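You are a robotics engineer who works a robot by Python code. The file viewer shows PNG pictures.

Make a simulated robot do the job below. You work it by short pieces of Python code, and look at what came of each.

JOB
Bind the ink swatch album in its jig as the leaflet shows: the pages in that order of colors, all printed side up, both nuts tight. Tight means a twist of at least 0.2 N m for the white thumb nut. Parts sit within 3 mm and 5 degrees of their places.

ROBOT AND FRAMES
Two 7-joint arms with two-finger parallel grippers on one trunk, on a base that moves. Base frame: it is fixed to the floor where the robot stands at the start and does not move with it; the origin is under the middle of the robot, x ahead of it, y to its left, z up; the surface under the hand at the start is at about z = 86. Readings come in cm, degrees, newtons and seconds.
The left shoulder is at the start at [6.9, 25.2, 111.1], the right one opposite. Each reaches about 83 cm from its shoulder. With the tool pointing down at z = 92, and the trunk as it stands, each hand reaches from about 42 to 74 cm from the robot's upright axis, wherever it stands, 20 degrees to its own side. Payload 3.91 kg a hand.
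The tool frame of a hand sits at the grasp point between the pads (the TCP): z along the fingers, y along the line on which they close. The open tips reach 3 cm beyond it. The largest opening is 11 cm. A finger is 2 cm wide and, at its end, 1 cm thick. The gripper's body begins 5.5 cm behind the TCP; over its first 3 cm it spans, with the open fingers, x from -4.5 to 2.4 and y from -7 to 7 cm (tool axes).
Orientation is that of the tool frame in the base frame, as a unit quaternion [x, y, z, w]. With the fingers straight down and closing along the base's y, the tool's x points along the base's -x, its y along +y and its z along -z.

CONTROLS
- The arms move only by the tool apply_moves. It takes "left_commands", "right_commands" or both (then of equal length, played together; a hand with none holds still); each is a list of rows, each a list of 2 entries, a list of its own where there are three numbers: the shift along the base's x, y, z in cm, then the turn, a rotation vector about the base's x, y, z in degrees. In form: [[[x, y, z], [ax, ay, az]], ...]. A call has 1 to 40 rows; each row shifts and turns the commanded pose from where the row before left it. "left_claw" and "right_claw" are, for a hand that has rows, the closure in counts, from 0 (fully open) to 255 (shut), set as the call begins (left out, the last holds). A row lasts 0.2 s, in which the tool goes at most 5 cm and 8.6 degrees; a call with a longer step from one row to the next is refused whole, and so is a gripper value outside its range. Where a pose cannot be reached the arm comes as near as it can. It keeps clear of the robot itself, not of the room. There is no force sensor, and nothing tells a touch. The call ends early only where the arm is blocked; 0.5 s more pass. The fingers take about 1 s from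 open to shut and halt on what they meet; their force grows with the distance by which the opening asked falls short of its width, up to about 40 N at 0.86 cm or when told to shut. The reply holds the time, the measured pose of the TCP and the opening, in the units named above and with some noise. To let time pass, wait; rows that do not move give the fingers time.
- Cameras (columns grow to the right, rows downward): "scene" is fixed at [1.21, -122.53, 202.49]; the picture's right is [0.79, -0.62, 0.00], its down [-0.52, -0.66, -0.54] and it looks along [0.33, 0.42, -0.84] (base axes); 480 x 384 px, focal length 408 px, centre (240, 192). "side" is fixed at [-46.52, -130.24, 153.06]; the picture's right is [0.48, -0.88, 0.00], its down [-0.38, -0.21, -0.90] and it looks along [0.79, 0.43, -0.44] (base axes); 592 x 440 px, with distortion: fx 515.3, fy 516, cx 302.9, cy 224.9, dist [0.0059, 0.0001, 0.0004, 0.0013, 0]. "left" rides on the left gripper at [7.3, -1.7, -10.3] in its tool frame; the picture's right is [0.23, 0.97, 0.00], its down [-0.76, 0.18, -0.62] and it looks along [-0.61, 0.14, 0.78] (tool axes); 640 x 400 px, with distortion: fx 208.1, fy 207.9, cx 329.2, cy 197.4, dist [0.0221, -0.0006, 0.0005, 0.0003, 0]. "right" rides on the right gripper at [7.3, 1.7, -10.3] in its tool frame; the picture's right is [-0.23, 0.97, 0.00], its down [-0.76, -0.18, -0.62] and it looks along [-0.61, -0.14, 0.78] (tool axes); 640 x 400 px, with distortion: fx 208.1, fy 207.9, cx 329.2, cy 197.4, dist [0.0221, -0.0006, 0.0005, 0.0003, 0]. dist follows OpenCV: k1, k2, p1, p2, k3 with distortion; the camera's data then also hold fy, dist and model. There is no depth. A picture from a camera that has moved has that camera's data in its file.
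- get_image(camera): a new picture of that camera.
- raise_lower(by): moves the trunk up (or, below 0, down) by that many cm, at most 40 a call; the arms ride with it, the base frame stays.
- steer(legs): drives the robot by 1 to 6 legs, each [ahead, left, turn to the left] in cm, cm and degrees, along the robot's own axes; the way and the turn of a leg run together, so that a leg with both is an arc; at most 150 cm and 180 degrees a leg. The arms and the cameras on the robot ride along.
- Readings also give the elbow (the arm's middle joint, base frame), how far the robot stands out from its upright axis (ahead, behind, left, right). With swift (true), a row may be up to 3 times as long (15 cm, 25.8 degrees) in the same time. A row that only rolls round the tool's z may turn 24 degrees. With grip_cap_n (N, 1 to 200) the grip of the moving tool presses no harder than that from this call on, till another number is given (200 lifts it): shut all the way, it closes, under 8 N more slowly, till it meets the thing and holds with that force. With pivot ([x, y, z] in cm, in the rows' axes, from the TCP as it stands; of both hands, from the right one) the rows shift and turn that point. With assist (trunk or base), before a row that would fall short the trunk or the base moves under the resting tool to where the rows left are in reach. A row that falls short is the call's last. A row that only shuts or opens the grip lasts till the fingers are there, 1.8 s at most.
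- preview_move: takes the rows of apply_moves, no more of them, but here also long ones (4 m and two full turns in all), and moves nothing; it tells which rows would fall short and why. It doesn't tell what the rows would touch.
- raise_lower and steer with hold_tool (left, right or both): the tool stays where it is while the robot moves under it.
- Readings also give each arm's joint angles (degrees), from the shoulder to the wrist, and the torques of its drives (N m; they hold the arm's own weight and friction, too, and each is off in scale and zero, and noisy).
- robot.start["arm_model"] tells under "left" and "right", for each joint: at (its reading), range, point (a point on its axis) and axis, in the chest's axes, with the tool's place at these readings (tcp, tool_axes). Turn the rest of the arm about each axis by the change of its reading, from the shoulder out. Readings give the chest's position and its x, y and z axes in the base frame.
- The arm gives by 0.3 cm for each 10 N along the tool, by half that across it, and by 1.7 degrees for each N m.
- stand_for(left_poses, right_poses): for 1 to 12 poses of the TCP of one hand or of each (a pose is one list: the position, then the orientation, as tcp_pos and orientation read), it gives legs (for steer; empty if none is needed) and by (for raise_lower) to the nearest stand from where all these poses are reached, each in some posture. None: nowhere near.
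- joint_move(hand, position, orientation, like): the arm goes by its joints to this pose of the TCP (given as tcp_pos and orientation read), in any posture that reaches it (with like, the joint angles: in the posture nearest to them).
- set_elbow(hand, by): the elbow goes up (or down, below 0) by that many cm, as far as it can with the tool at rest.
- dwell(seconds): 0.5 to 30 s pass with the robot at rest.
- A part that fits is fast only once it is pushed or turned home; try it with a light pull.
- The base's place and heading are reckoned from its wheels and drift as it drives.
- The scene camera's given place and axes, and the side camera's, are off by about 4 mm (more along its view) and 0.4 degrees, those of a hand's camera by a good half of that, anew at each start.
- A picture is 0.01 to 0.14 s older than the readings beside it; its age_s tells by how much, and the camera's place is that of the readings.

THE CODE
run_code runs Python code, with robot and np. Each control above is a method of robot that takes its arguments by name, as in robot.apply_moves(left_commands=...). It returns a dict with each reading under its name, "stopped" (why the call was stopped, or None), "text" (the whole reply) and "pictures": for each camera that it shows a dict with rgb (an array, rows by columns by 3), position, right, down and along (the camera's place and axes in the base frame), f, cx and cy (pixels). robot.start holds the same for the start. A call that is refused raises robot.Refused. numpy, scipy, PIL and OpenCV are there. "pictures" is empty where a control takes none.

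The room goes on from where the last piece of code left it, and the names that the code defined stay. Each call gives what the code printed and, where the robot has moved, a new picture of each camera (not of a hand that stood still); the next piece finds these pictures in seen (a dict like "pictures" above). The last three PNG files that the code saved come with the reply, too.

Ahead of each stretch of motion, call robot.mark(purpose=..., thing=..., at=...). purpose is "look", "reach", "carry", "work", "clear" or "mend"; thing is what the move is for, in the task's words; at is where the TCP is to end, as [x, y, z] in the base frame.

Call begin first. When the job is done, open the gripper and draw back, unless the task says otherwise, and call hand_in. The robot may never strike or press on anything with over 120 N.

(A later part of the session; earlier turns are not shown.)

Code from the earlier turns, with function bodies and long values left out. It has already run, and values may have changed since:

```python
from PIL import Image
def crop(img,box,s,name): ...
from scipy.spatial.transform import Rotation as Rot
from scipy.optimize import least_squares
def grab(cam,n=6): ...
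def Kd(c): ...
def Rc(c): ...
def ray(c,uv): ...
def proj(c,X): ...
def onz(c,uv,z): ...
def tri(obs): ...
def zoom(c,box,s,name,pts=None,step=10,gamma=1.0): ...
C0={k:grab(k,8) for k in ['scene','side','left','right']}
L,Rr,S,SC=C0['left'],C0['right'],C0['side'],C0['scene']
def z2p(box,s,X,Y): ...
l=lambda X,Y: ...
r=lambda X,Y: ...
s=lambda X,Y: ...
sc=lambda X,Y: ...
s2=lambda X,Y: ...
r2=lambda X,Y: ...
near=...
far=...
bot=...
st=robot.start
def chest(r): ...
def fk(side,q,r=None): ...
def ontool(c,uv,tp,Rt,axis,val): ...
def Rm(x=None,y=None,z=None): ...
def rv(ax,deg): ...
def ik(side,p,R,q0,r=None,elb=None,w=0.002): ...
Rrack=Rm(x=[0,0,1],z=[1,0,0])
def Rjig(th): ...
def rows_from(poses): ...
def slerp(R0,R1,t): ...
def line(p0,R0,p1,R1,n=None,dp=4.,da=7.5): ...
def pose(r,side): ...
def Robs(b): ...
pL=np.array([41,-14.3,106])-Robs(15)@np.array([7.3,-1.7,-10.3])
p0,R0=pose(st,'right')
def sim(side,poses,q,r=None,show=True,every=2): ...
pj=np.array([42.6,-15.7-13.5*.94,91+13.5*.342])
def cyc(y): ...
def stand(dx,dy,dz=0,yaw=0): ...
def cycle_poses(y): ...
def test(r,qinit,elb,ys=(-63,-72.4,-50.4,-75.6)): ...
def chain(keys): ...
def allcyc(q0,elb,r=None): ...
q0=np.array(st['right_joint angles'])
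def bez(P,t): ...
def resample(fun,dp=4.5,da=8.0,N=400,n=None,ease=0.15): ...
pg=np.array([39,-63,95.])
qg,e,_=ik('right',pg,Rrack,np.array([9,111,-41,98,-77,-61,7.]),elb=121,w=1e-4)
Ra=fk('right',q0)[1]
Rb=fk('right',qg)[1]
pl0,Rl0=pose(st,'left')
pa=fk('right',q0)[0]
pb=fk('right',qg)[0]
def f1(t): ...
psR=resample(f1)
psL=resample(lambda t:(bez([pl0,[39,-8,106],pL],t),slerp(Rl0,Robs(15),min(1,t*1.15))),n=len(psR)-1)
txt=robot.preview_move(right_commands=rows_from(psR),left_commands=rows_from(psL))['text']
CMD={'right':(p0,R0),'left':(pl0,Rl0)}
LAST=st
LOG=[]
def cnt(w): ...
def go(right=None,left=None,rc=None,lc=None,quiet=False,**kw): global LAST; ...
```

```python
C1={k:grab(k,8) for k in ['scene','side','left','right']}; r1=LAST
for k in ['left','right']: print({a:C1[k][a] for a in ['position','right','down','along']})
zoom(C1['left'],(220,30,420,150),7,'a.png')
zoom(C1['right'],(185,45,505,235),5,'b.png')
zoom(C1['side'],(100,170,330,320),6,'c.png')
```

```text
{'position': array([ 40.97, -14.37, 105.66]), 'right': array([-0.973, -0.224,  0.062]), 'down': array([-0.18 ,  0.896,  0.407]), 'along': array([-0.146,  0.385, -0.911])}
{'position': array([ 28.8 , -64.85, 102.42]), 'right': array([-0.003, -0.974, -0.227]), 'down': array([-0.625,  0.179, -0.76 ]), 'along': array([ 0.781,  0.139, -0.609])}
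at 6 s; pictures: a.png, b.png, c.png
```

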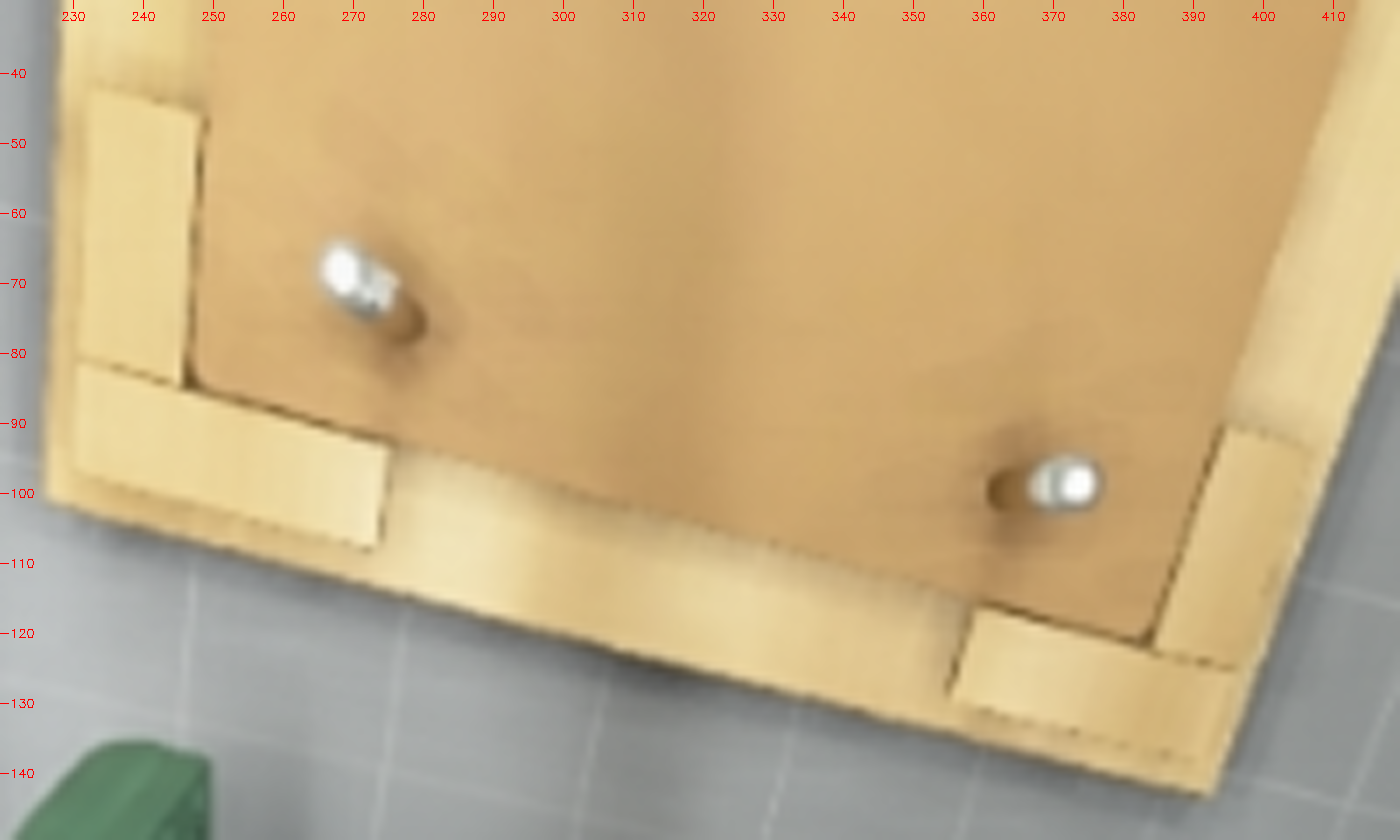

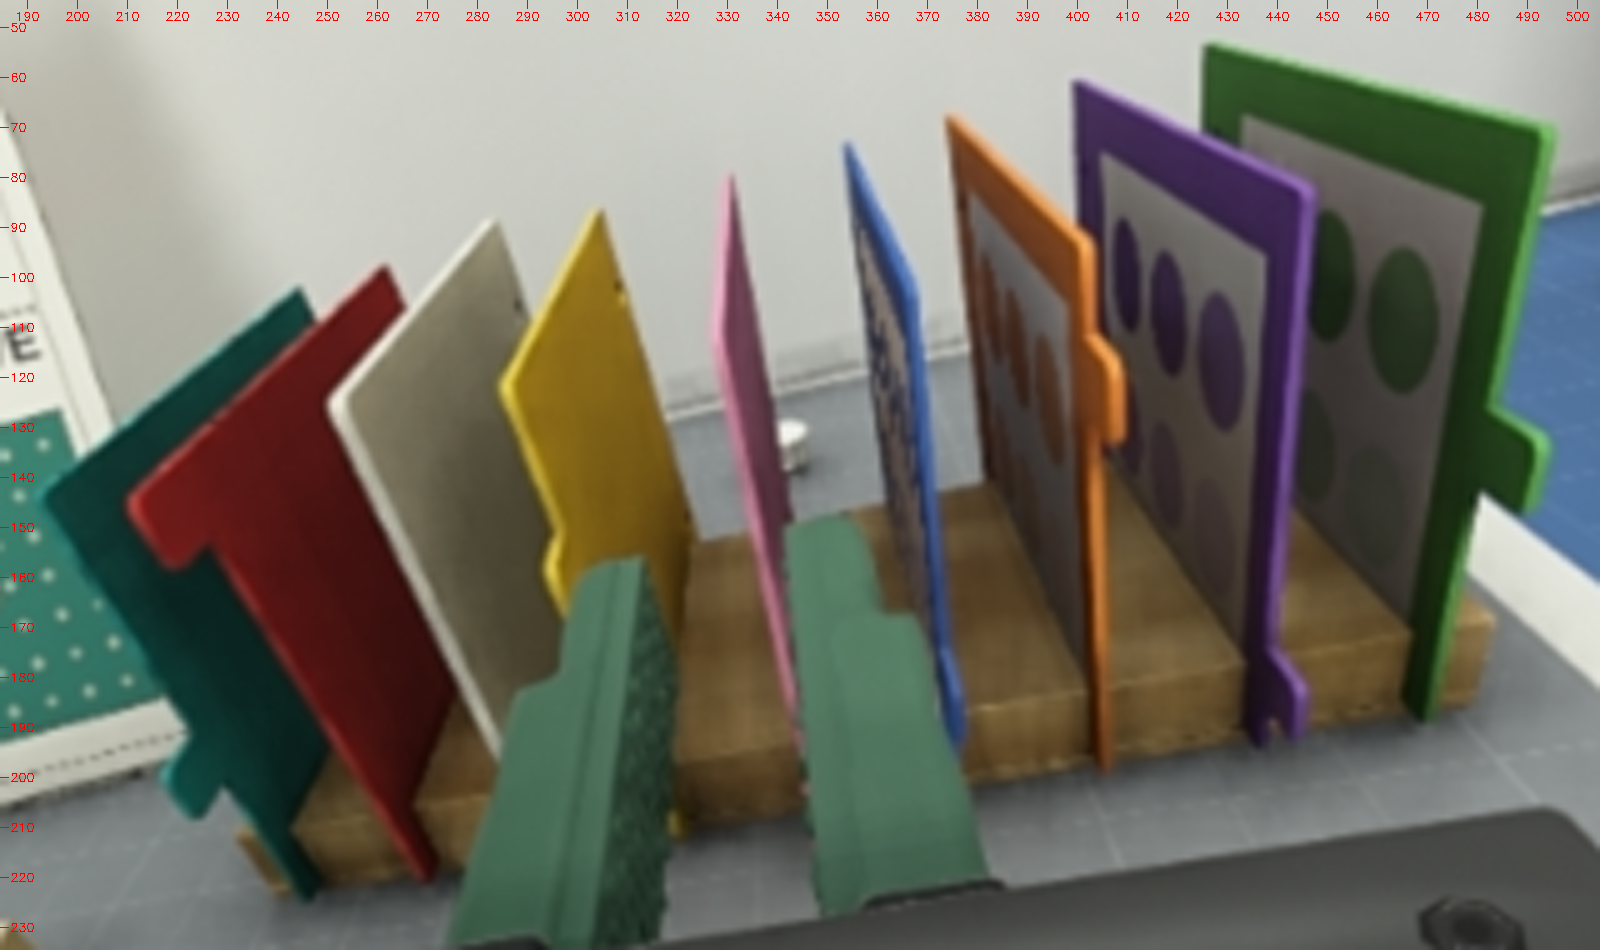

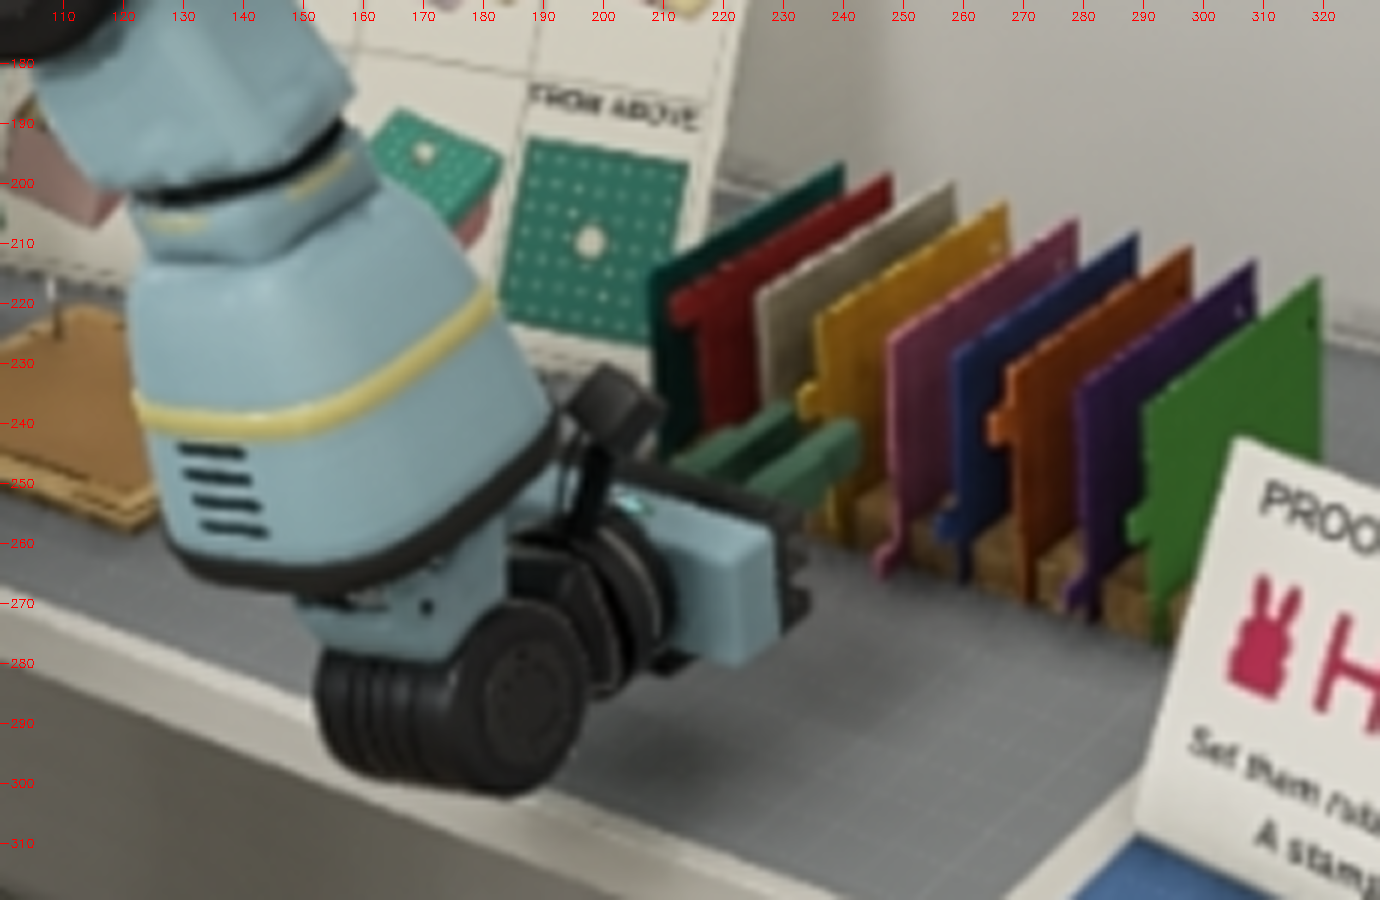

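```python
def campose_tool(c,r,sd):
    p,R=pose(r,sd); return R.T@(c['position']-p), (R.T@Rc(c))
for sd in ['left','right']:
    print(sd,'start',campose_tool(st['pictures'][sd],st,sd)[0],'now',campose_tool(LAST['pictures'][sd],LAST,sd)[0], LAST['pictures'][sd]['position'], seen[sd]['position'])
    for i in range(4):
        c=robot.get_image(camera=sd)['pictures'][sd]; print(c['position'],c['along'],c['age_s'])
R1=C1['right']; L1=C1['left']
r3=lambda X,Y:(R1,z2p((185,45),5,X,Y))
nr={'teal':r3(44,495),'cover':r3(337,402),'yellow':r3(506,385),'pink':r3(720,338),'blue':r3(912,288),'orange':r3(1086,240),'purple':r3(1308,187),'green':r3(1548,127)}
fr={'teal':r3(300,289),'red':r3(386,266),'cover':r3(494,220),'yellow':r3(600,210),'pink':r3(731,175),'blue':r3(847,143),'orange':r3(950,115),'purple':r3(1077,80),'green':r3(1209,44)}
bt={'teal':r3(312,899),'red':r3(428,882),'yellow':r3(677,835),'orange':r3(1105,772),'purple':r3(1262,745),'green':r3(1428,720)}
for k in nr:
    o=[nr[k]]+([near[k][2]] if len(near[k])>2 and k!='pink' else [])
    print('near',k,tri(o+near[k][:2]), tri(o) if len(o)>1 else '')
for k in fr: print('far',k,tri([fr[k]]+far[k]))
for k in bt: print('bot',k,onz(*bt[k],86.2), tri([bt[k],bot[k][2]]) if k in bot else '')
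```

```text
Traceback (most recent call last):
  File "code17", line 5, in <module>
    print(sd,'start',campose_tool(st['pictures'][sd],st,sd)[0],'now',campose_tool(LAST['pictures'][sd],LAST,sd)[0], LAST['pictures'][sd]['position'], seen[sd]['position'])
                                                                                  ~~~~~~~~~~~~~~~~^^^^
KeyError: 'left'
at 6 s; pictures: none, as the robot has not moved
```

```python
def campose_tool(c,r,sd):
    p,R=pose(r,sd); return R.T@(c['position']-p), (R.T@Rc(c))
for sd in ['left','right']:
    print(sd,'start',campose_tool(st['pictures'][sd],st,sd)[0],'now',campose_tool(C1[sd],LAST,sd)[0])
    print(campose_tool(st['pictures'][sd],st,sd)[1].T.ravel(),campose_tool(C1[sd],LAST,sd)[1].T.ravel())
    for i in range(3):
        c=robot.get_image(camera=sd)['pictures'][sd]; print(c['position'],c['along'],c['age_s'])
R1=C1['right']; L1=C1['left']
r3=lambda X,Y:(R1,z2p((185,45),5,X,Y))
nr={'teal':r3(44,495),'cover':r3(337,402),'yellow':r3(506,385),'pink':r3(720,338),'blue':r3(912,288),'orange':r3(1086,240),'purple':r3(1308,187),'green':r3(1548,127)}
fr={'teal':r3(300,289),'red':r3(386,266),'cover':r3(494,220),'yellow':r3(600,210),'pink':r3(731,175),'blue':r3(847,143),'orange':r3(950,115),'purple':r3(1077,80),'green':r3(1209,44)}
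bt={'teal':r3(312,899),'red':r3(428,882),'yellow':r3(677,835),'orange':r3(1105,772),'purple':r3(1262,745),'green':r3(1428,720)}
for k in nr:
    o=[nr[k]]+([near[k][2]] if len(near[k])>2 and k!='pink' else [])
    print('near',k,tri(o+near[k][:2]), tri(o) if len(o)>1 else '')
for k in fr: print('far',k,tri([fr[k]]+far[k]))
for k in bt: print('bot',k,onz(*bt[k],86.2), tri([bt[k],bot[k][2]]) if k in bot else '')
```

```text
left start [  7.38   -1.71  -10.205] now [  7.261  -1.736 -10.022]
[ 0.229  0.973 -0.001 -0.76   0.178 -0.625 -0.608  0.144  0.781] [ 0.226  0.974 -0.    -0.761  0.177 -0.624 -0.608  0.141  0.781]
[ 40.97 -14.37 105.66] [-0.146  0.385 -0.911] 0.037
[ 40.97 -14.37 105.66] [-0.146  0.385 -0.911] 0.037
[ 40.97 -14.37 105.66] [-0.146  0.385 -0.911] 0.037
right start [  7.183   1.686 -10.321] now [  7.288   1.814 -10.148]
[-0.226  0.974  0.002 -0.762 -0.175 -0.623 -0.607 -0.142  0.782] [-0.225  0.974 -0.001 -0.761 -0.177 -0.624 -0.608 -0.14   0.781]
[ 28.8  -64.85 102.42] [ 0.781  0.139 -0.609] 0.043
[ 28.8  -64.85 102.42] [ 0.781  0.139 -0.609] 0.043
[ 28.8  -64.85 102.42] [ 0.781  0.139 -0.609] 0.043
near teal (array([ 47.64 , -50.494,  97.128]), [array([ 0.6, -0.7]), array([ 0.4, -0.2]), array([0.3, 1. ]), array([-0.6, -0.4])]) (array([ 47.556, -50.513,  97.153]), [array([ 0.1, -0.6]), array([ 0.1, -0.4])])
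near cover (array([ 47.244, -56.724,  97.606]), [array([-0.6, -0.1]), array([0.4, 0.5]), array([0.2, 2. ]), array([-0.2, -0.4])]) (array([ 47.146, -56.794,  97.589]), [array([-0.1,  0.3]), array([-0.1,  0.2])])
near yellow (array([ 47.284, -59.688,  97.166]), [array([-0.8,  0.5]), array([0.2, 1.1]), array([-0.1,  1.9]), array([-0.3,  0.1])]) (array([ 47.136, -59.74 ,  97.143]), [array([-0.4,  1.2]), array([-0.4,  0.6])])
near pink (array([ 47.163, -63.487,  97.214]), [array([-1.7, -0.4]), array([0.7, 1.6]), array([ 0.1, -0.2])]) 
near blue (array([ 47.076, -66.723,  97.316]), [array([-1.9, -0.8]), array([0.8, 2.1]), array([-0.1, -0.1])]) 
near orange (array([ 46.941, -69.46 ,  97.418]), [array([-2. , -0.8]), array([0.4, 2.2]), array([-0. , -0.3])]) 
near purple (array([ 46.789, -72.705,  97.405]), [array([-1.8, -0.7]), array([0.3, 2.1]), array([-0.1, -0.3])]) 
near green (array([ 46.754, -75.794,  97.29 ]), [array([-4.9,  1.7]), array([-1.5, -0. ]), array([0.7, 1.6]), array([-0.2, -0.7])]) (array([ 47.11 , -76.164,  97.092]), [array([-3. ,  2.5]), array([-1.4,  0.6])])
far teal (array([ 61.906, -50.746,  97.065]), [array([-0.4,  0.1]), array([0.7, 0.7]), array([-0.1, -0.3])])
far red (array([ 61.953, -53.441,  97.098]), [array([-0.7,  0. ]), array([0.8, 1. ]), array([-0. , -0.3])])
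far cover (array([ 61.795, -56.998,  97.521]), [array([-0.6,  0.3]), array([0.6, 1.3]), array([ 0. , -0.8])])
far yellow (array([ 61.7  , -59.993,  97.153]), [array([-1., -0.]), array([0.6, 1.5]), array([ 0.2, -0.4])])
far pink (array([ 61.543, -63.798,  97.186]), [array([-1. , -0.1]), array([0.7, 1.8]), array([ 0. , -0.5])])
far blue (array([ 61.21 , -67.024,  97.272]), [array([-0.9, -0.2]), array([0.7, 1.6]), array([-0.1, -0.3])])
far orange (array([ 61.183, -69.769,  97.267]), [array([-0.9, -0.1]), array([0.8, 1.9]), array([-0.3, -0.5])])
far purple (array([ 61.051, -73.014,  97.293]), [array([-0.8, -0.2]), array([0.4, 1.5]), array([-0.1, -0.3])])
far green (array([ 60.935, -76.206,  97.306]), [array([-0.9, -0.2]), array([0.5, 1.8]), array([-0.2, -0.4])])
bot teal [ 47.212 -50.508  86.2  ] (array([ 47.376, -50.395,  86.076]), [array([ 0. , -0.1]), array([ 0. , -0.1])])
bot red [ 47.087 -53.646  86.2  ] (array([ 47.242, -53.578,  86.108]), [array([ 0.1, -0.3]), array([ 0. , -0.2])])
bot yellow [ 47.21  -59.988  86.2  ] (array([ 47.121, -60.004,  86.263]), [array([-0. ,  0.1]), array([-0. ,  0.1])])
bot orange [ 46.828 -69.857  86.2  ] 
bot purple [ 46.831 -73.169  86.2  ] 
bot green [ 46.727 -76.445  86.2  ] (array([ 47.573, -76.972,  85.378]), [array([-0.3,  0.4]), array([-0.2,  0.2])])
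at 6 s; pictures: none, as the robot has not moved
```

```python
def camfrom(p,R,mount,base):
    c=dict(base); c['position']=p+R@mount[0]; M=R@mount[1]; c['right'],c['down'],c['along']=M.T; return c
def nominal(sd):
    sg=1 if sd=='right' else -1
    M=np.mean([campose_tool(st['pictures'][sd],st,sd)[1],campose_tool(C1[sd],r1,sd)[1]],0); U,_,V=np.linalg.svd(M)
    return np.array([7.3,1.7*sg,-10.27]),U@V
NOM={sd:nominal(sd) for sd in ['left','right']}
def meanpose(ps):
    return np.mean([p for p,R in ps],0),Rot.from_matrix([R for p,R in ps]).mean().as_matrix()
def pose_from_cam(c,sd):
    R=Rc(c)@NOM[sd][1].T; return c['position']-R@NOM[sd][0],R
HP={'R0':('right',meanpose([pose(st,'right'),pose_from_cam(C0['right'],'right')])),
    'L0':('left',meanpose([pose(st,'left'),pose_from_cam(C0['left'],'left')])),
    'R1':('right',meanpose([pose(r1,'right'),pose_from_cam(R1,'right'),CMD['right']])),
    'L1':('left',meanpose([pose(r1,'left'),pose_from_cam(L1,'left'),CMD['left']]))}
nm=lambda c:{id(Rr):'R0',id(L):'L0',id(R1):'R1',id(L1):'L1',id(S):'S',id(SC):'SC'}[id(c)]
l1=lambda X,Y:(L1,z2p((220,30),7,X,Y))
free={}
jp=dict(pts_ for pts_ in {
'jig nr':[l(82,57),r(114,378),s(570,527),(SC,z2p((10,0),7,1032,1052))],
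'jig nl':[l(1364,450),r(1234,120),s(80,352),l1(1216,796),(SC,z2p((10,0),7,850,822))],
'jig fl':[l(1326,1202),r(1022,848),s(490,155),l1(44,498),(SC,z2p((10,0),7,1083,709))],
'jig fr':[l(368,990),r(142,1006),s(963,305)],
'fence nl':[l(1260,526),r(1122,244),l1(1152,650)],
'fence fl':[l(1246,1134),l1(185,388)],
'tipN':[l(1134,683),r(1126,434),s(233,203),l1(1077,483)],
'tipF':[r(1021,793),s(434,117),l1(340,268)],
'barh1':[r2(1097,181),s(993,612)],'barh2':[r2(808,243),s(1210,682)],
'ynut':[r2(971,488),s(1350,544),sc(16,690)],
'nutA':[sc(973,499),r3(790,428)],
'nutB':[(L,(1224/2-.25,287/2-.25)),(SC,z2p((10,0),7,385,274))],
'sign':[(SC,(265.5,216)),(S,(306,242.5)),(Rr,z2p((60,140),8,500,820))],
}.items())
order=['teal','red','cover','yellow','pink','blue','orange','purple','green']
robs=[]
for k in order:
    for kind,srcs in (('near',[near.get(k,[])[:2] if k=='pink' else near.get(k,[]),[nr[k]] if k in nr else []]),('far',[far[k],[fr[k]]]),('bot',[bot.get(k,[]),[bt[k]] if k in bt else []])):
        for o in sum(srcs,[]): robs.append((k,kind,o))
fing=[('R0',r(325,637)[1],5.5),('R0',r2(630,476)[1],-5.5),('R1',r3(643,556)[1],-0.91),('R1',r3(788,524)[1],0.91),
      ('L1',l1(211,762)[1],-5.5)]
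keys=list(jp)
def unpack(x):
    i=0;o={}
    for k,n in [('S',6),('SC',6),('right',6),('left',6),('R0',6),('L0',6),('R1',6),('L1',6),('rack',8),('lean',9),('dx',9),('fing',2),('pts',3*len(keys))]:
        o[k]=x[i:i+n]; i+=n
    return o
def pert(p,R,d): return p+d[:3],Rot.from_rotvec(np.radians(d[3:])).as_matrix()@R
def cams(o):
    cs={};mo={sd:pert(*NOM[sd],o[sd]) for sd in NOM}
    for k,c in (('S',S),('SC',SC)): cs[k]=camfrom(*pert(c['position'],Rc(c),o[k]),(np.zeros(3),np.eye(3)),c)
    for k,(sd,pr) in HP.items(): cs[k]=camfrom(*pert(*pr,o[k]),mo[sd],C0[sd])
    return cs,mo
def rackpt(o,k,kind):
    x0,y0,z0,psi,pitch,Lp,Wp,Wc=o['rack']; i=order.index(k); W=Wc if k=='cover' else Wp
    h=0 if kind=='bot' else W
    v=np.array([o['dx'][i]+(Lp if kind=='far' else 0),-i*pitch+o['lean'][i]*(h-1)/10,h])
    return np.array([x0,y0,z0])+rv([0,0,1],psi)@v
def res(x):
    o=unpack(x); cs,mo=cams(o); e=[]
    for k in ('S','SC'): e+=list(o[k]/[.4,.4,.4,.3,.3,.3])
    for k in NOM: e+=list(o[k]/[.15,.15,.15,.15,.15,.15])
    for k in HP: e+=list(o[k]/[.05,.05,.05,.1,.1,.1])
    e+=list(o['dx']/.1)+list(o['lean']/.4)
    for j,k in enumerate(keys):
        for c,uv in jp[k]: e+=list((proj(cs[nm(c)],o['pts'][3*j:3*j+3])[0]-uv)/.5)
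    for k,kind,(c,uv) in robs: e+=list((proj(cs[nm(c)],rackpt(o,k,kind))[0]-uv)/.6)
    for k,uv,y in fing:
        sd=HP[k][0]; c=camfrom(np.zeros(3),np.eye(3),mo[sd],C0[sd]); e+=list((proj(c,[o['fing'][0],y,o['fing'][1]])[0]-uv)/.7)
    return np.array(e)
x0=np.concatenate([np.zeros(48),[47.4,-50.45,86.15,-1.2,3.2,14.4,11,11.4],np.zeros(18),[1,2.5]]+[tri(jp[k])[0] for k in keys])
sol=least_squares(res,x0,loss='soft_l1'); O=unpack(sol.x); CS,MO=cams(O)
print('rms',np.sqrt(np.mean(sol.fun**2)))
for k in O:
    if k!='pts': print(k,O[k])
PT={k:O['pts'][3*j:3*j+3] for j,k in enumerate(keys)}
for k in keys: print(k,PT[k])
for k in order: print(k,rackpt(O,k,'bot'),rackpt(O,k,'near'),rackpt(O,k,'far'))
print(sol.fun[-10:])
zoom(L1,(255,55,295,90),30,'a.png',step=5); zoom(L1,(350,82,390,117),30,'b.png',step=5)
```

```text
rms 0.5076683433942063
S [ 0.002  0.138 -0.053 -0.009 -0.006  0.169]
SC [-0.124 -0.098  0.043 -0.221  0.203  0.233]
right [-0.048 -0.084 -0.031  0.012  0.169  0.277]
left [ 0.094 -0.05   0.13   0.075  0.076  0.101]
R0 [-0.005 -0.005  0.002  0.006  0.017 -0.031]
L0 [-0.012 -0.014 -0.001 -0.007  0.021 -0.056]
R1 [ 0.01   0.003  0.001  0.037 -0.043  0.002]
L1 [ 0.009  0.015 -0.003  0.004 -0.02   0.025]
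rack [ 46.849 -50.387  86.53   -1.158   3.184  14.093  10.819  11.223]
lean [-0.277  0.218 -0.015  0.25  -0.31  -0.277  0.211  0.193  0.213]
dx [ 0.049 -0.015 -0.033  0.03  -0.041 -0.013  0.014  0.016 -0.006]
fing [0.998 2.72 ]
jig nr [ 33.242 -32.084  86.548]
jig nl [ 33.549 -12.864  86.761]
jig fl [ 48.113 -13.089  86.671]
jig fr [ 47.756 -32.33   86.704]
fence nl [ 35.061 -14.424  87.113]
fence fl [ 46.424 -14.587  87.398]
tipN [ 37.279 -15.678  90.285]
tipF [ 44.319 -15.83   90.234]
barh1 [ 34.146 -45.966  87.493]
barh2 [ 34.025 -52.986  87.534]
ynut [ 41.231 -51.486  87.424]
nutA [ 66.938 -63.737  87.857]
nutB [33.454 45.439 86.94 ]
sign [ 41.327 -82.446 100.071]
teal [ 46.899 -50.36   86.53 ] [ 46.893 -50.659  97.349] [ 60.983 -50.944  97.349]
red [ 46.769 -53.592  86.53 ] [ 46.774 -53.355  97.349] [ 60.865 -53.64   97.349]
cover [ 46.687 -56.752  86.53 ] [ 46.687 -56.769  97.753] [ 60.777 -57.054  97.753]
yellow [ 46.686 -59.963  86.53 ] [ 46.691 -59.693  97.349] [ 60.781 -59.978  97.349]
pink [ 46.552 -63.09   86.53 ] [ 46.545 -63.425  97.349] [ 60.635 -63.709  97.349]
blue [ 46.515 -66.277  86.53 ] [ 46.509 -66.577  97.349] [ 60.599 -66.862  97.349]
orange [ 46.477 -69.51   86.53 ] [ 46.482 -69.282  97.349] [ 60.572 -69.567  97.349]
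purple [ 46.415 -72.692  86.53 ] [ 46.419 -72.484  97.349] [ 60.509 -72.768  97.349]
green [ 46.328 -75.877  86.53 ] [ 46.332 -75.647  97.349] [ 60.423 -75.932  97.349]
[ 0.238 -0.659 -0.194 -0.011  2.177  0.117 -2.22   1.239  0.376 -0.238]
at 6 s; pictures: a.png, b.png
```

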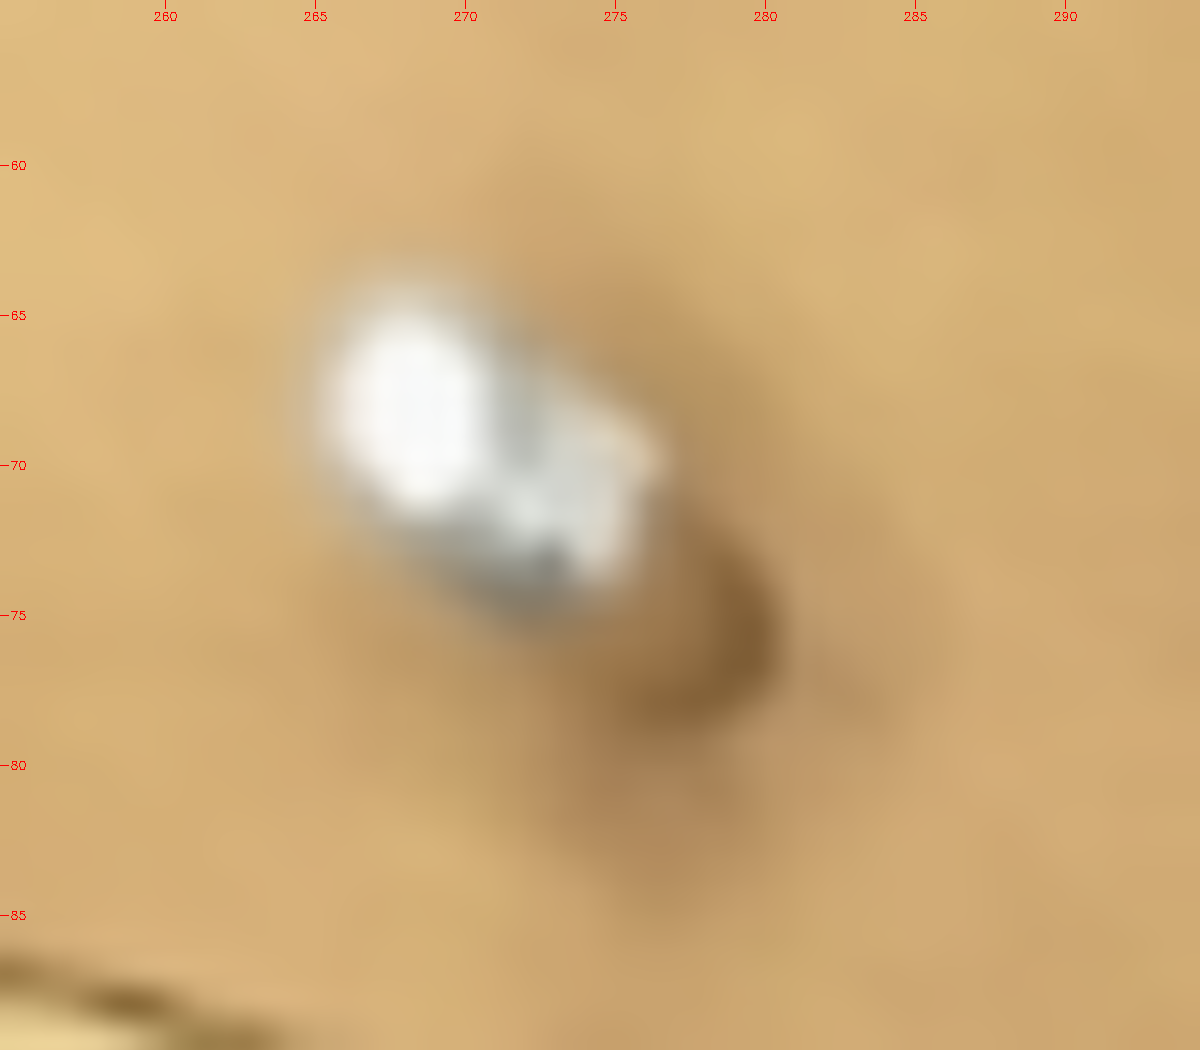

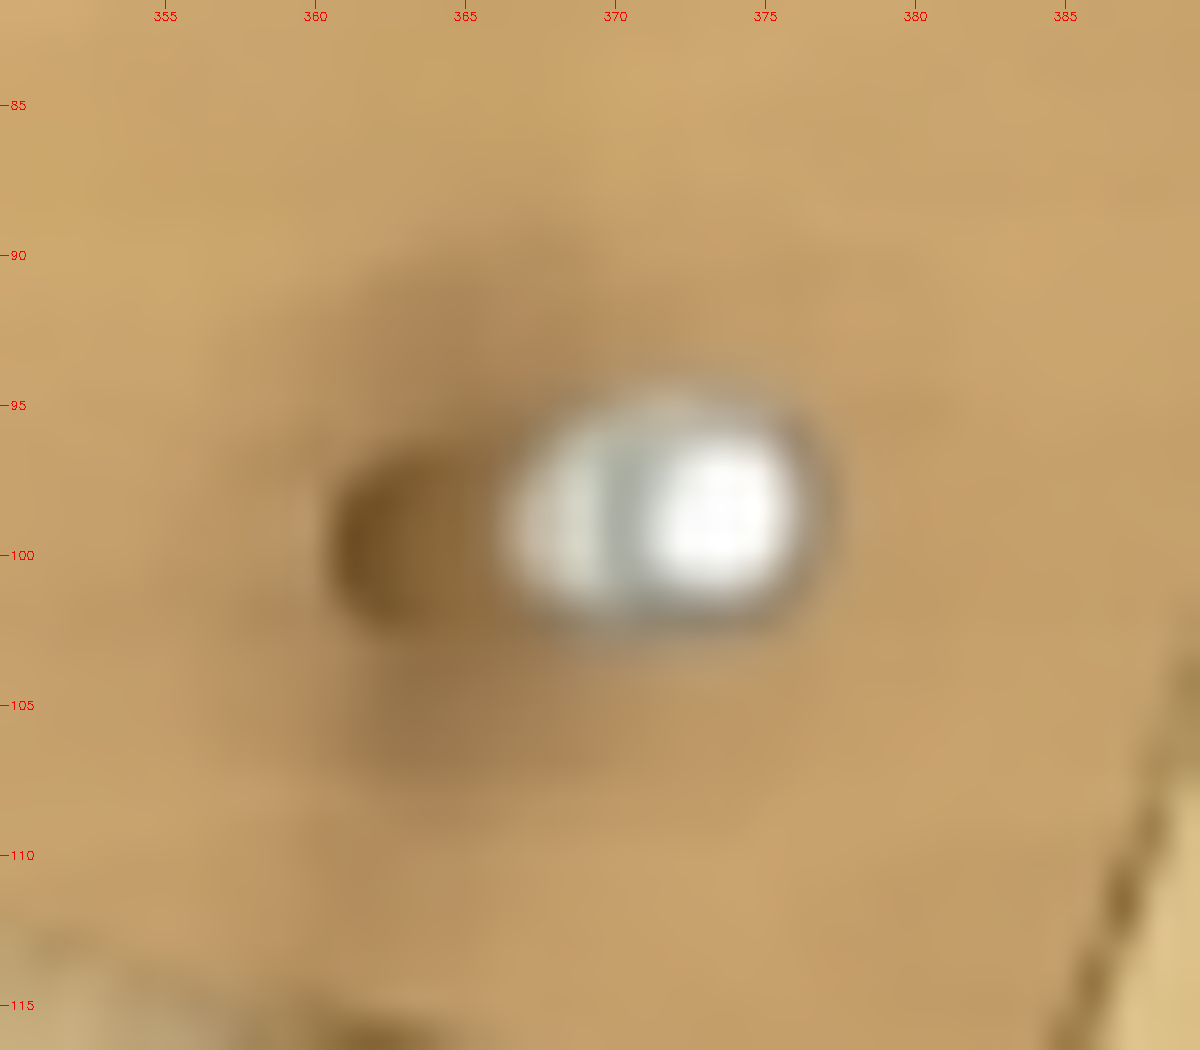

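```python
from scipy.spatial import cKDTree
def boxpts(lo,hi,d=0.5):
    g=[np.linspace(a,b,max(2,int(np.ceil((b-a)/d))+1)) for a,b in zip(lo,hi)]
    G=np.stack(np.meshgrid(*g,indexing='ij'),-1).reshape(-1,3)
    on=np.any(np.isclose(G,lo)|np.isclose(G,hi),1); return G[on]
def quad(a,b,d_,n=50,m=40):
    a,b,d_=map(np.array,(a,b,d_)); u,v=np.meshgrid(np.linspace(0,1,n),np.linspace(0,1,m))
    return a+u.reshape(-1,1)*(b-a)+v.reshape(-1,1)*(d_-a)
def sph(c,r_,n=250):
    i=np.arange(n)+.5; ph=np.arccos(1-2*i/n); th=np.pi*(1+5**.5)*i
    return np.array(c)+r_*np.stack([np.cos(th)*np.sin(ph),np.sin(th)*np.sin(ph),np.cos(ph)],1)
PSI=O['rack'][3]; Rz_r=rv([0,0,1],PSI)
def slot(k): return np.array(O['rack'][:3])+Rz_r@np.array([0,-order.index(k)*O['rack'][4],0])
TAB=dict(pink=0,purple=1,blue=2,teal=3,green=4,yellow=5,orange=6,red=7)
def pagepts(k):
    P_=boxpts([0,-.3,-.3],[14.3,.3,11.3 if k=='cover' else 10.9])
    if k in TAB: P_=np.vstack([P_,boxpts([-1.6,-.3,TAB[k]*1.36-.1],[0,.3,TAB[k]*1.36+1.4])])
    return P_
def handpts(w,sd='right'):
    h=w/2; B=max(5.6,h+1.5); P_=[boxpts([-4.5,-B,-8.5],[2.4,B,-5.5],.7),boxpts([-3,-5.4,-11.5],[2.4,5.4,-8.5],.7),sph([0,0,-14],3.8),sph([0,0,-19],5),sph([8.2,1.7 if sd=='right' else -1.7,-11.3],3.1)]
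    for sg in (1,-1):
        for z0,z1,t in ((0,3,1),(-5.5,0,1.5)):
            a,b=sorted([sg*h,sg*(h+t)]); P_.append(boxpts([-1,a,z0],[1,b,z1]))
    return np.vstack(P_)
OBS={'leaflet':quad([55.4,-45.2,86],[49.6,-2.9,86],[70.5,-43,112.5]),
 'sign':np.vstack([quad([35.2,-81.7,86],[30,-113,86],[41.4,-82.4,100.1]),quad([35.2,-81.7,86.3],[30,-113,86.3],[44.5,-82.8,86.3])]),
 'E':boxpts([42,-45.4,86],[45.2,-42.7,89.2]),'bar':boxpts([32.3,-55.3,86],[35.8,-43.6,87.6]),'ynut':boxpts([39.9,-52.8,86],[42.6,-50.1,87.5]),
 'jig':boxpts([33.2,-32.3,86],[48.1,-12.8,87.3]),'posts':np.vstack([boxpts(PT[k]*[1,1,0]+[-.3,-.3,87],PT[k]+[.3,.3,0],.3) for k in('tipN','tipF')]),
 'table':quad([25.7,-90,86.2],[25.7,10,86.2],[72,-90,86.2],140,70),'rackbase':boxpts([47.3,-78,86],[60.5,-48.5,88.4])}
INRACK=list(order)
def check(ps,w,held=None,q=None,skip=(),side='right',extra=None):
    ob=dict(OBS)
    for k in INRACK:
        if k not in skip: ob[k]=slot(k)+pagepts(k)@Rz_r.T
    osd='left' if side=='right' else 'right'
    ob['otherhand']=CMD[osd][0]+handpts(LAST[osd+'_gripper_width'],osd)@CMD[osd][1].T
    if extra: ob.update(extra)
    T={k:cKDTree(v) for k,v in ob.items() if k not in skip}
    H=handpts(w,side); qs=sim(side,ps,q if q is not None else LAST[side+'_joint angles'],LAST,show=False)
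    best={}
    for i,((p,R),qq) in enumerate(zip(ps,qs)):
        t,_,pts_,_=fk(side,qq,LAST); u=(pts_[3]-pts_[5]); u/=np.linalg.norm(u)
        parts={'hand':p+H@R.T,'arm':np.vstack([sph(pts_[5]+u*d,r_) for d,r_ in((12,7.8),(17,7),(24,5.5),(31,7))])}
        if held is not None: parts['held']=p+held@R.T
        for a,X in parts.items():
            for k,t_ in T.items():
                d=t_.query(X,distance_upper_bound=3)[0].min()
                if d<best.get((a,k),(2.5,))[0]: best[(a,k)]=(round(float(d),1),i)
    qs=np.array(qs); li=np.array(st['arm_model'][side]['range'])
    print('n',len(ps)-1,'close:',best); print('  q end',qs[-1].round(0),'margin',np.minimum(qs-li[:,0],li[:,1]-qs).min(0).round(0),'step',np.abs(np.diff(qs,axis=0)).max().round(0),'ikerr %.2f'%max(np.linalg.norm(fk(side,a,LAST)[0]-b[0]) for a,b in zip(qs,ps)))
    return qs
Rg=Rz_r@Rrack; ZG=93.3
def grasp_pose(k): return slot(k)*[1,1,0]+Rz_r@np.array([-0.4,0,ZG]),Rg
def held_pts(k):
    p,R=grasp_pose(k); return (slot(k)+pagepts(k)@Rz_r.T-p)@R
PSJ=-1.05; MID=(PT['tipN']+PT['tipF'])/2
def Rj(th,psi=None): return rv([0,0,1],PSJ if psi is None else psi)@Rjig(th)
HOLE=np.array([-1.36,0,13.3])
def place_pose(hz,th=12,hole=None,psi=None,dxy=(0,0)):
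    R=Rj(th,psi); h=HOLE if hole is None else hole
    return np.array([MID[0]+dxy[0],MID[1]+dxy[1],hz])-R@h,R
def sstep(t,a,b):
    u=np.clip((t-a)/(b-a),0,1); return u*u*(3-2*u)
def carry_path(k,end,start=None):
    p,R=start or grasp_pose(k); pe,Re=end; bk=Rz_r@np.array([-1,0,0.])
    a=p+[0,0,2.6]; b=p+bk*4+[0,0,12.2]
    def f(t):
        if t<.1: return p+(a-p)*t/.1,R
        if t<.35: return bez([a,a+[0,0,3],b-[0,0,4]-bk*1.5,b],(t-.1)/.25),R
        u=(t-.35)/.65
        return bez([b,b+[0,0,4]+bk*1.5,[39,pe[1]-16,107],pe+[0,-3.5,6],pe],u),slerp(R,Re,sstep(u,0.0,.92))
    return resample(f,ease=.12)
pk=grasp_pose('pink')
ap=resample(lambda t:(bez([CMD['right'][0],pk[0]+Rz_r@np.array([-5,0,0]),pk[0]+Rz_r@np.array([-3,0,0]),pk[0]],t),slerp(CMD['right'][1],Rg,sstep(t,0,.5))),dp=2,ease=.3)
qs=check(ap,1.8,skip=['pink'])
cp=carry_path('pink',place_pose(91.3))
qs=check(cp,.2,held_pts('pink'),qs[-1],skip=['pink'])
qs=check(line(*place_pose(91.3),*place_pose(88.5),n=3),.2,held_pts('pink'),qs[-1],skip=['pink'])
print(robot.preview_move(right_commands=rows_from([ap[0]]+cp))['text'])
print(np.array([p for p,R in cp]).round(1)[::2].tolist())
```

```text
n 6 close: {('hand', 'yellow'): (0.5, 6), ('hand', 'bar'): (2.3, 4), ('hand', 'blue'): (0.7, 6), ('hand', 'table'): (2.1, 4)}
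  q end [ -4. 117. -38.  99. -70. -71.   8.] margin [ 62.  24.  92.  37.  91.  32. 161.] step 4.0 ikerr 0.00
n 21 close: {('hand', 'table'): (2.1, 0), ('hand', 'yellow'): (1.3, 1), ('hand', 'blue'): (1.4, 2), ('held', 'table'): (0.0, 0), ('held', 'rackbase'): (0.2, 1), ('held', 'yellow'): (1.5, 5), ('held', 'cover'): (0.3, 6), ('held', 'teal'): (0.0, 8), ('held', 'red'): (0.1, 7), ('hand', 'teal'): (1.1, 20), ('hand', 'red'): (1.5, 19), ('held', 'posts'): (0.6, 21), ('hand', 'E'): (2.5, 21)}
  q end [ -21.  147.  -15.  106. -128.  -81.  108.] margin [45.  0. 85. 28. 33. 30. 61.] step 9.0 ikerr 0.00
n 3 close: {('hand', 'E'): (1.2, 3), ('hand', 'teal'): (0.7, 3), ('hand', 'red'): (2.0, 2), ('held', 'posts'): (0.1, 3), ('held', 'jig'): (0.6, 3), ('hand', 'table'): (0.8, 3), ('hand', 'jig'): (2.3, 3), ('held', 'table'): (1.7, 3)}
  q end [ -27.  146.  -13.  104. -128.  -80.  106.] margin [ 39.   0. 132.  38.  36.  34.  64.] step 2.0 ikerr 0.00
every row is in reach
[[46.2, -63.1, 93.3], [46.1, -63.1, 96.8], [42.6, -63.0, 104.6], [41.1, -59.5, 107.2], [40.7, -55.4, 107.0], [40.5, -51.4, 106.3], [40.5, -47.4, 105.3], [40.6, -43.3, 103.9], [40.9, -39.0, 102.1], [41.4, -34.1, 99.3], [41.9, -29.3, 94.8]]
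at 6 s; pictures: scene, side
```

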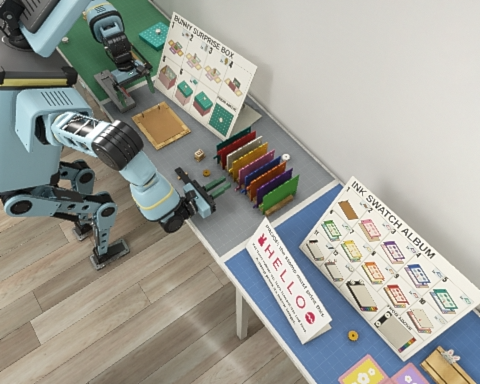

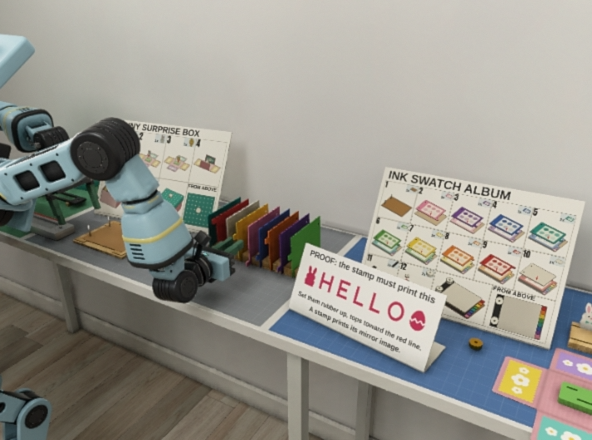

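```python
t_,Rt_,pts_,ax_=fk('right',LAST['right_joint angles'],LAST)
def ring(c,a,r_,n=24):
    u=np.cross(a,[0.1,0.2,1]);u/=np.linalg.norm(u);v=np.cross(a,u); th=np.linspace(0,2*np.pi,n,endpoint=False)
    return c+r_*(np.outer(np.cos(th),u)+np.outer(np.sin(th),v))
X=np.vstack([ring(pts_[5]+ax_[5]*d,ax_[5],3.0) for d in(-3.5,3.5)])
Sx=dict(CS['S'],rgb=C1['side']['rgb']); SCx=dict(CS['SC'],rgb=C1['scene']['rgb'])
a=zoom(Sx,(130,220,250,320),7,None,pts=proj(Sx,X),gamma=.6); b=zoom(SCx,(130,160,230,260),7,None,pts=proj(SCx,X),gamma=.6)
Image.fromarray(np.hstack([a,b])).save('a.png'); print(ax_[5])
ZG=93.0; HOLE=np.array([-1.06,0,13.3])
def Rypr(yaw,pitch,roll): return rv([0,0,1],yaw)@rv([0,1,0],pitch)@rv([1,0,0],roll)@Rrack
def carry_path(k,end,th=12,start=None):
    p,R=start or grasp_pose(k); pe,Re=end; bk=Rz_r@np.array([-1,0,0.])
    a=p+[0,0,2.6]; b=p+bk*4+[0,0,13]; dE=Re@Rypr(90+PSJ,th,90).T
    def f(t):
        if t<.1: return p+(a-p)*t/.1,R
        if t<.35: return bez([a,a+[0,0,3],b-[0,0,4]-bk*1.5,b],(t-.1)/.25),R
        u=(t-.35)/.65
        Ru=Rypr(PSI+(90+PSJ-PSI)*sstep(u,0,.88),th*sstep(u,.45,.95),90*sstep(u,0,.8))
        return bez([b,b+[0,0,3]+bk*1.2,[37,pe[1]-16,107],pe+[-1,-3,6],pe],u),slerp(np.eye(3),dE,u)@Ru
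    return resample(f,ease=.12)
pk=grasp_pose('pink')
ap=resample(lambda t:(bez([CMD['right'][0],pk[0]+Rz_r@np.array([-5,0,0]),pk[0]+Rz_r@np.array([-3,0,0]),pk[0]],t),slerp(CMD['right'][1],Rg,sstep(t,0,.5))),dp=2,ease=.3)
qs=check(ap,1.8,skip=['pink'])
cp=carry_path('pink',place_pose(91.3))
qs=check(cp,.2,held_pts('pink'),qs[-1],skip=['pink','table','rackbase'])
```

```text
[ 0.002  0.982 -0.186]
n 6 close: {('hand', 'yellow'): (0.5, 5), ('hand', 'bar'): (2.2, 4), ('hand', 'table'): (1.8, 4), ('hand', 'blue'): (0.6, 6)}
  q end [ -4. 117. -37.  99. -70. -71.   8.] margin [ 62.  24.  92.  37.  91.  32. 161.] step 4.0 ikerr 0.00
n 24 close: {('hand', 'yellow'): (1.3, 1), ('hand', 'blue'): (1.3, 0), ('hand', 'red'): (1.8, 22), ('hand', 'teal'): (0.7, 20), ('held', 'posts'): (0.6, 24), ('hand', 'E'): (2.5, 24)}
  q end [ -21.  147.  -15.  107. -128.  -81.  108.] margin [45.  0. 86. 32. 34. 16. 62.] step 7.0 ikerr 0.00
at 6 s; pictures: a.png
```

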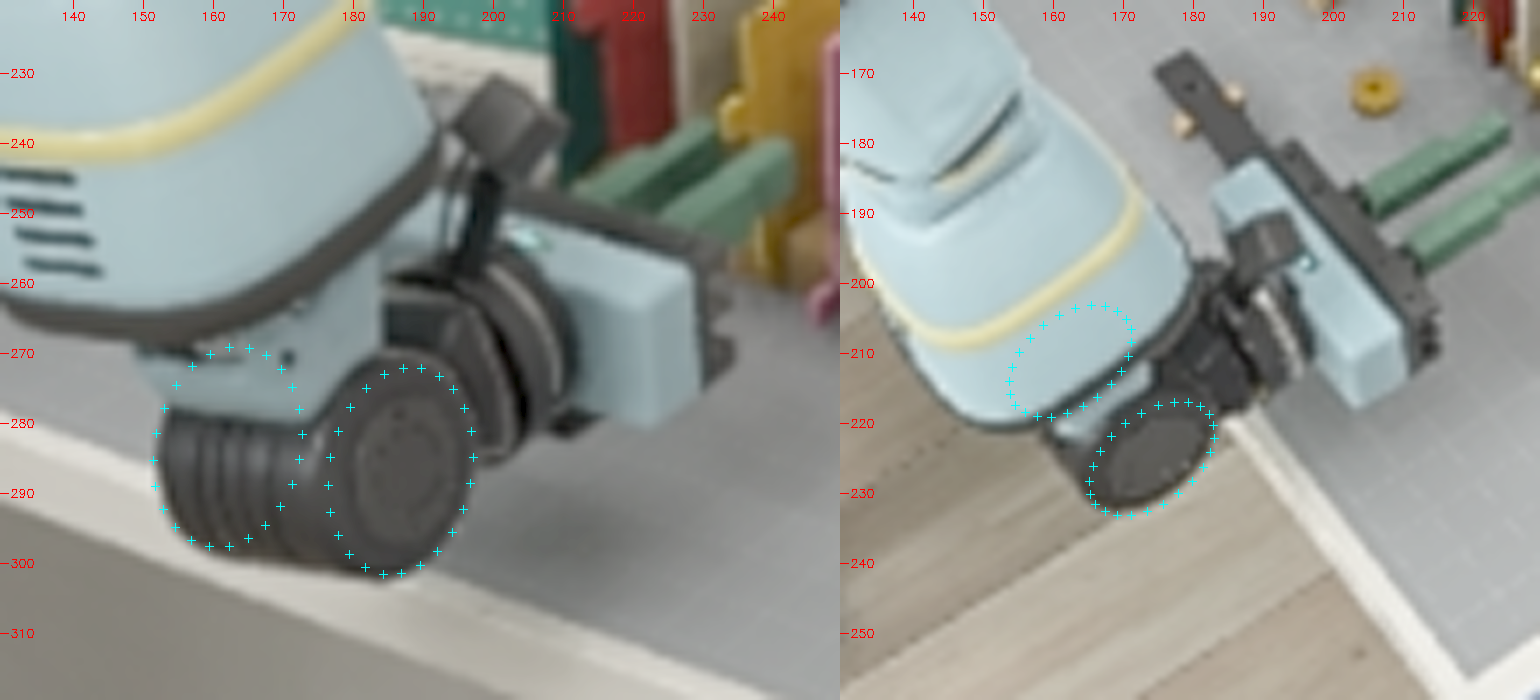

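```python
def carry_path(k,end,th=12,start=None):
    p,R=start or grasp_pose(k); pe,Re=end; bk=Rz_r@np.array([-1,0,0.])
    a=p+[0,0,2.6]; b=p+bk*4+[0,0,13]; dE=Re@Rypr(90+PSJ,th,90).T
    def f(t):
        if t<.1: return p+(a-p)*t/.1,R
        if t<.35: return bez([a,a+[0,0,3],b-[0,0,4]-bk*1.5,b],(t-.1)/.25),R
        u=(t-.35)/.65
        Ru=Rypr(PSI+(90+PSJ-PSI)*sstep(u,0,.88),th*sstep(u,.45,.95),90*sstep(u,0,.8))
        return bez([b,b+[0,0,3]+bk*1.2,[37,pe[1]-12,107],pe+[-1.5,-1.5,6],pe],u),slerp(np.eye(3),dE,u)@Ru
    return resample(f,ease=.12)
cp=carry_path('pink',place_pose(91.3))
qs=check(cp,.2,held_pts('pink'),np.array([-4,117,-37,99,-70,-71,8.]),skip=['pink','table','rackbase'])
robot.mark(purpose='reach',thing='pink page',at=list(pk[0]))
go(right=ap)
G=grab('right',4); zoom(G,(220,20,460,240),5,'a.png')
```

```text
n 24 close: {('hand', 'yellow'): (1.3, 1), ('hand', 'blue'): (1.3, 0), ('hand', 'teal'): (1.3, 24), ('hand', 'red'): (2.1, 23), ('held', 'posts'): (0.6, 24), ('hand', 'E'): (2.5, 24)}
  q end [ -21.  147.  -15.  107. -129.  -81.  108.] margin [45.  0. 86. 30. 34. 18. 63.] step 7.0 ikerr 0.00
right [ 46.28 -63.14  92.98] dp [ 0.09 -0.03 -0.02] dR [ 0.16 -0.16  0.19] w 1.86 q [-4.9, 116.4, -36.7, 98.2, -70.4, -70.6, 8.0] tq [9.42, 14.35, 2.92, -4.1, -0.05, -0.97, 0.25] t 8.2
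at 8 s; pictures: scene, right, side, a.png
```

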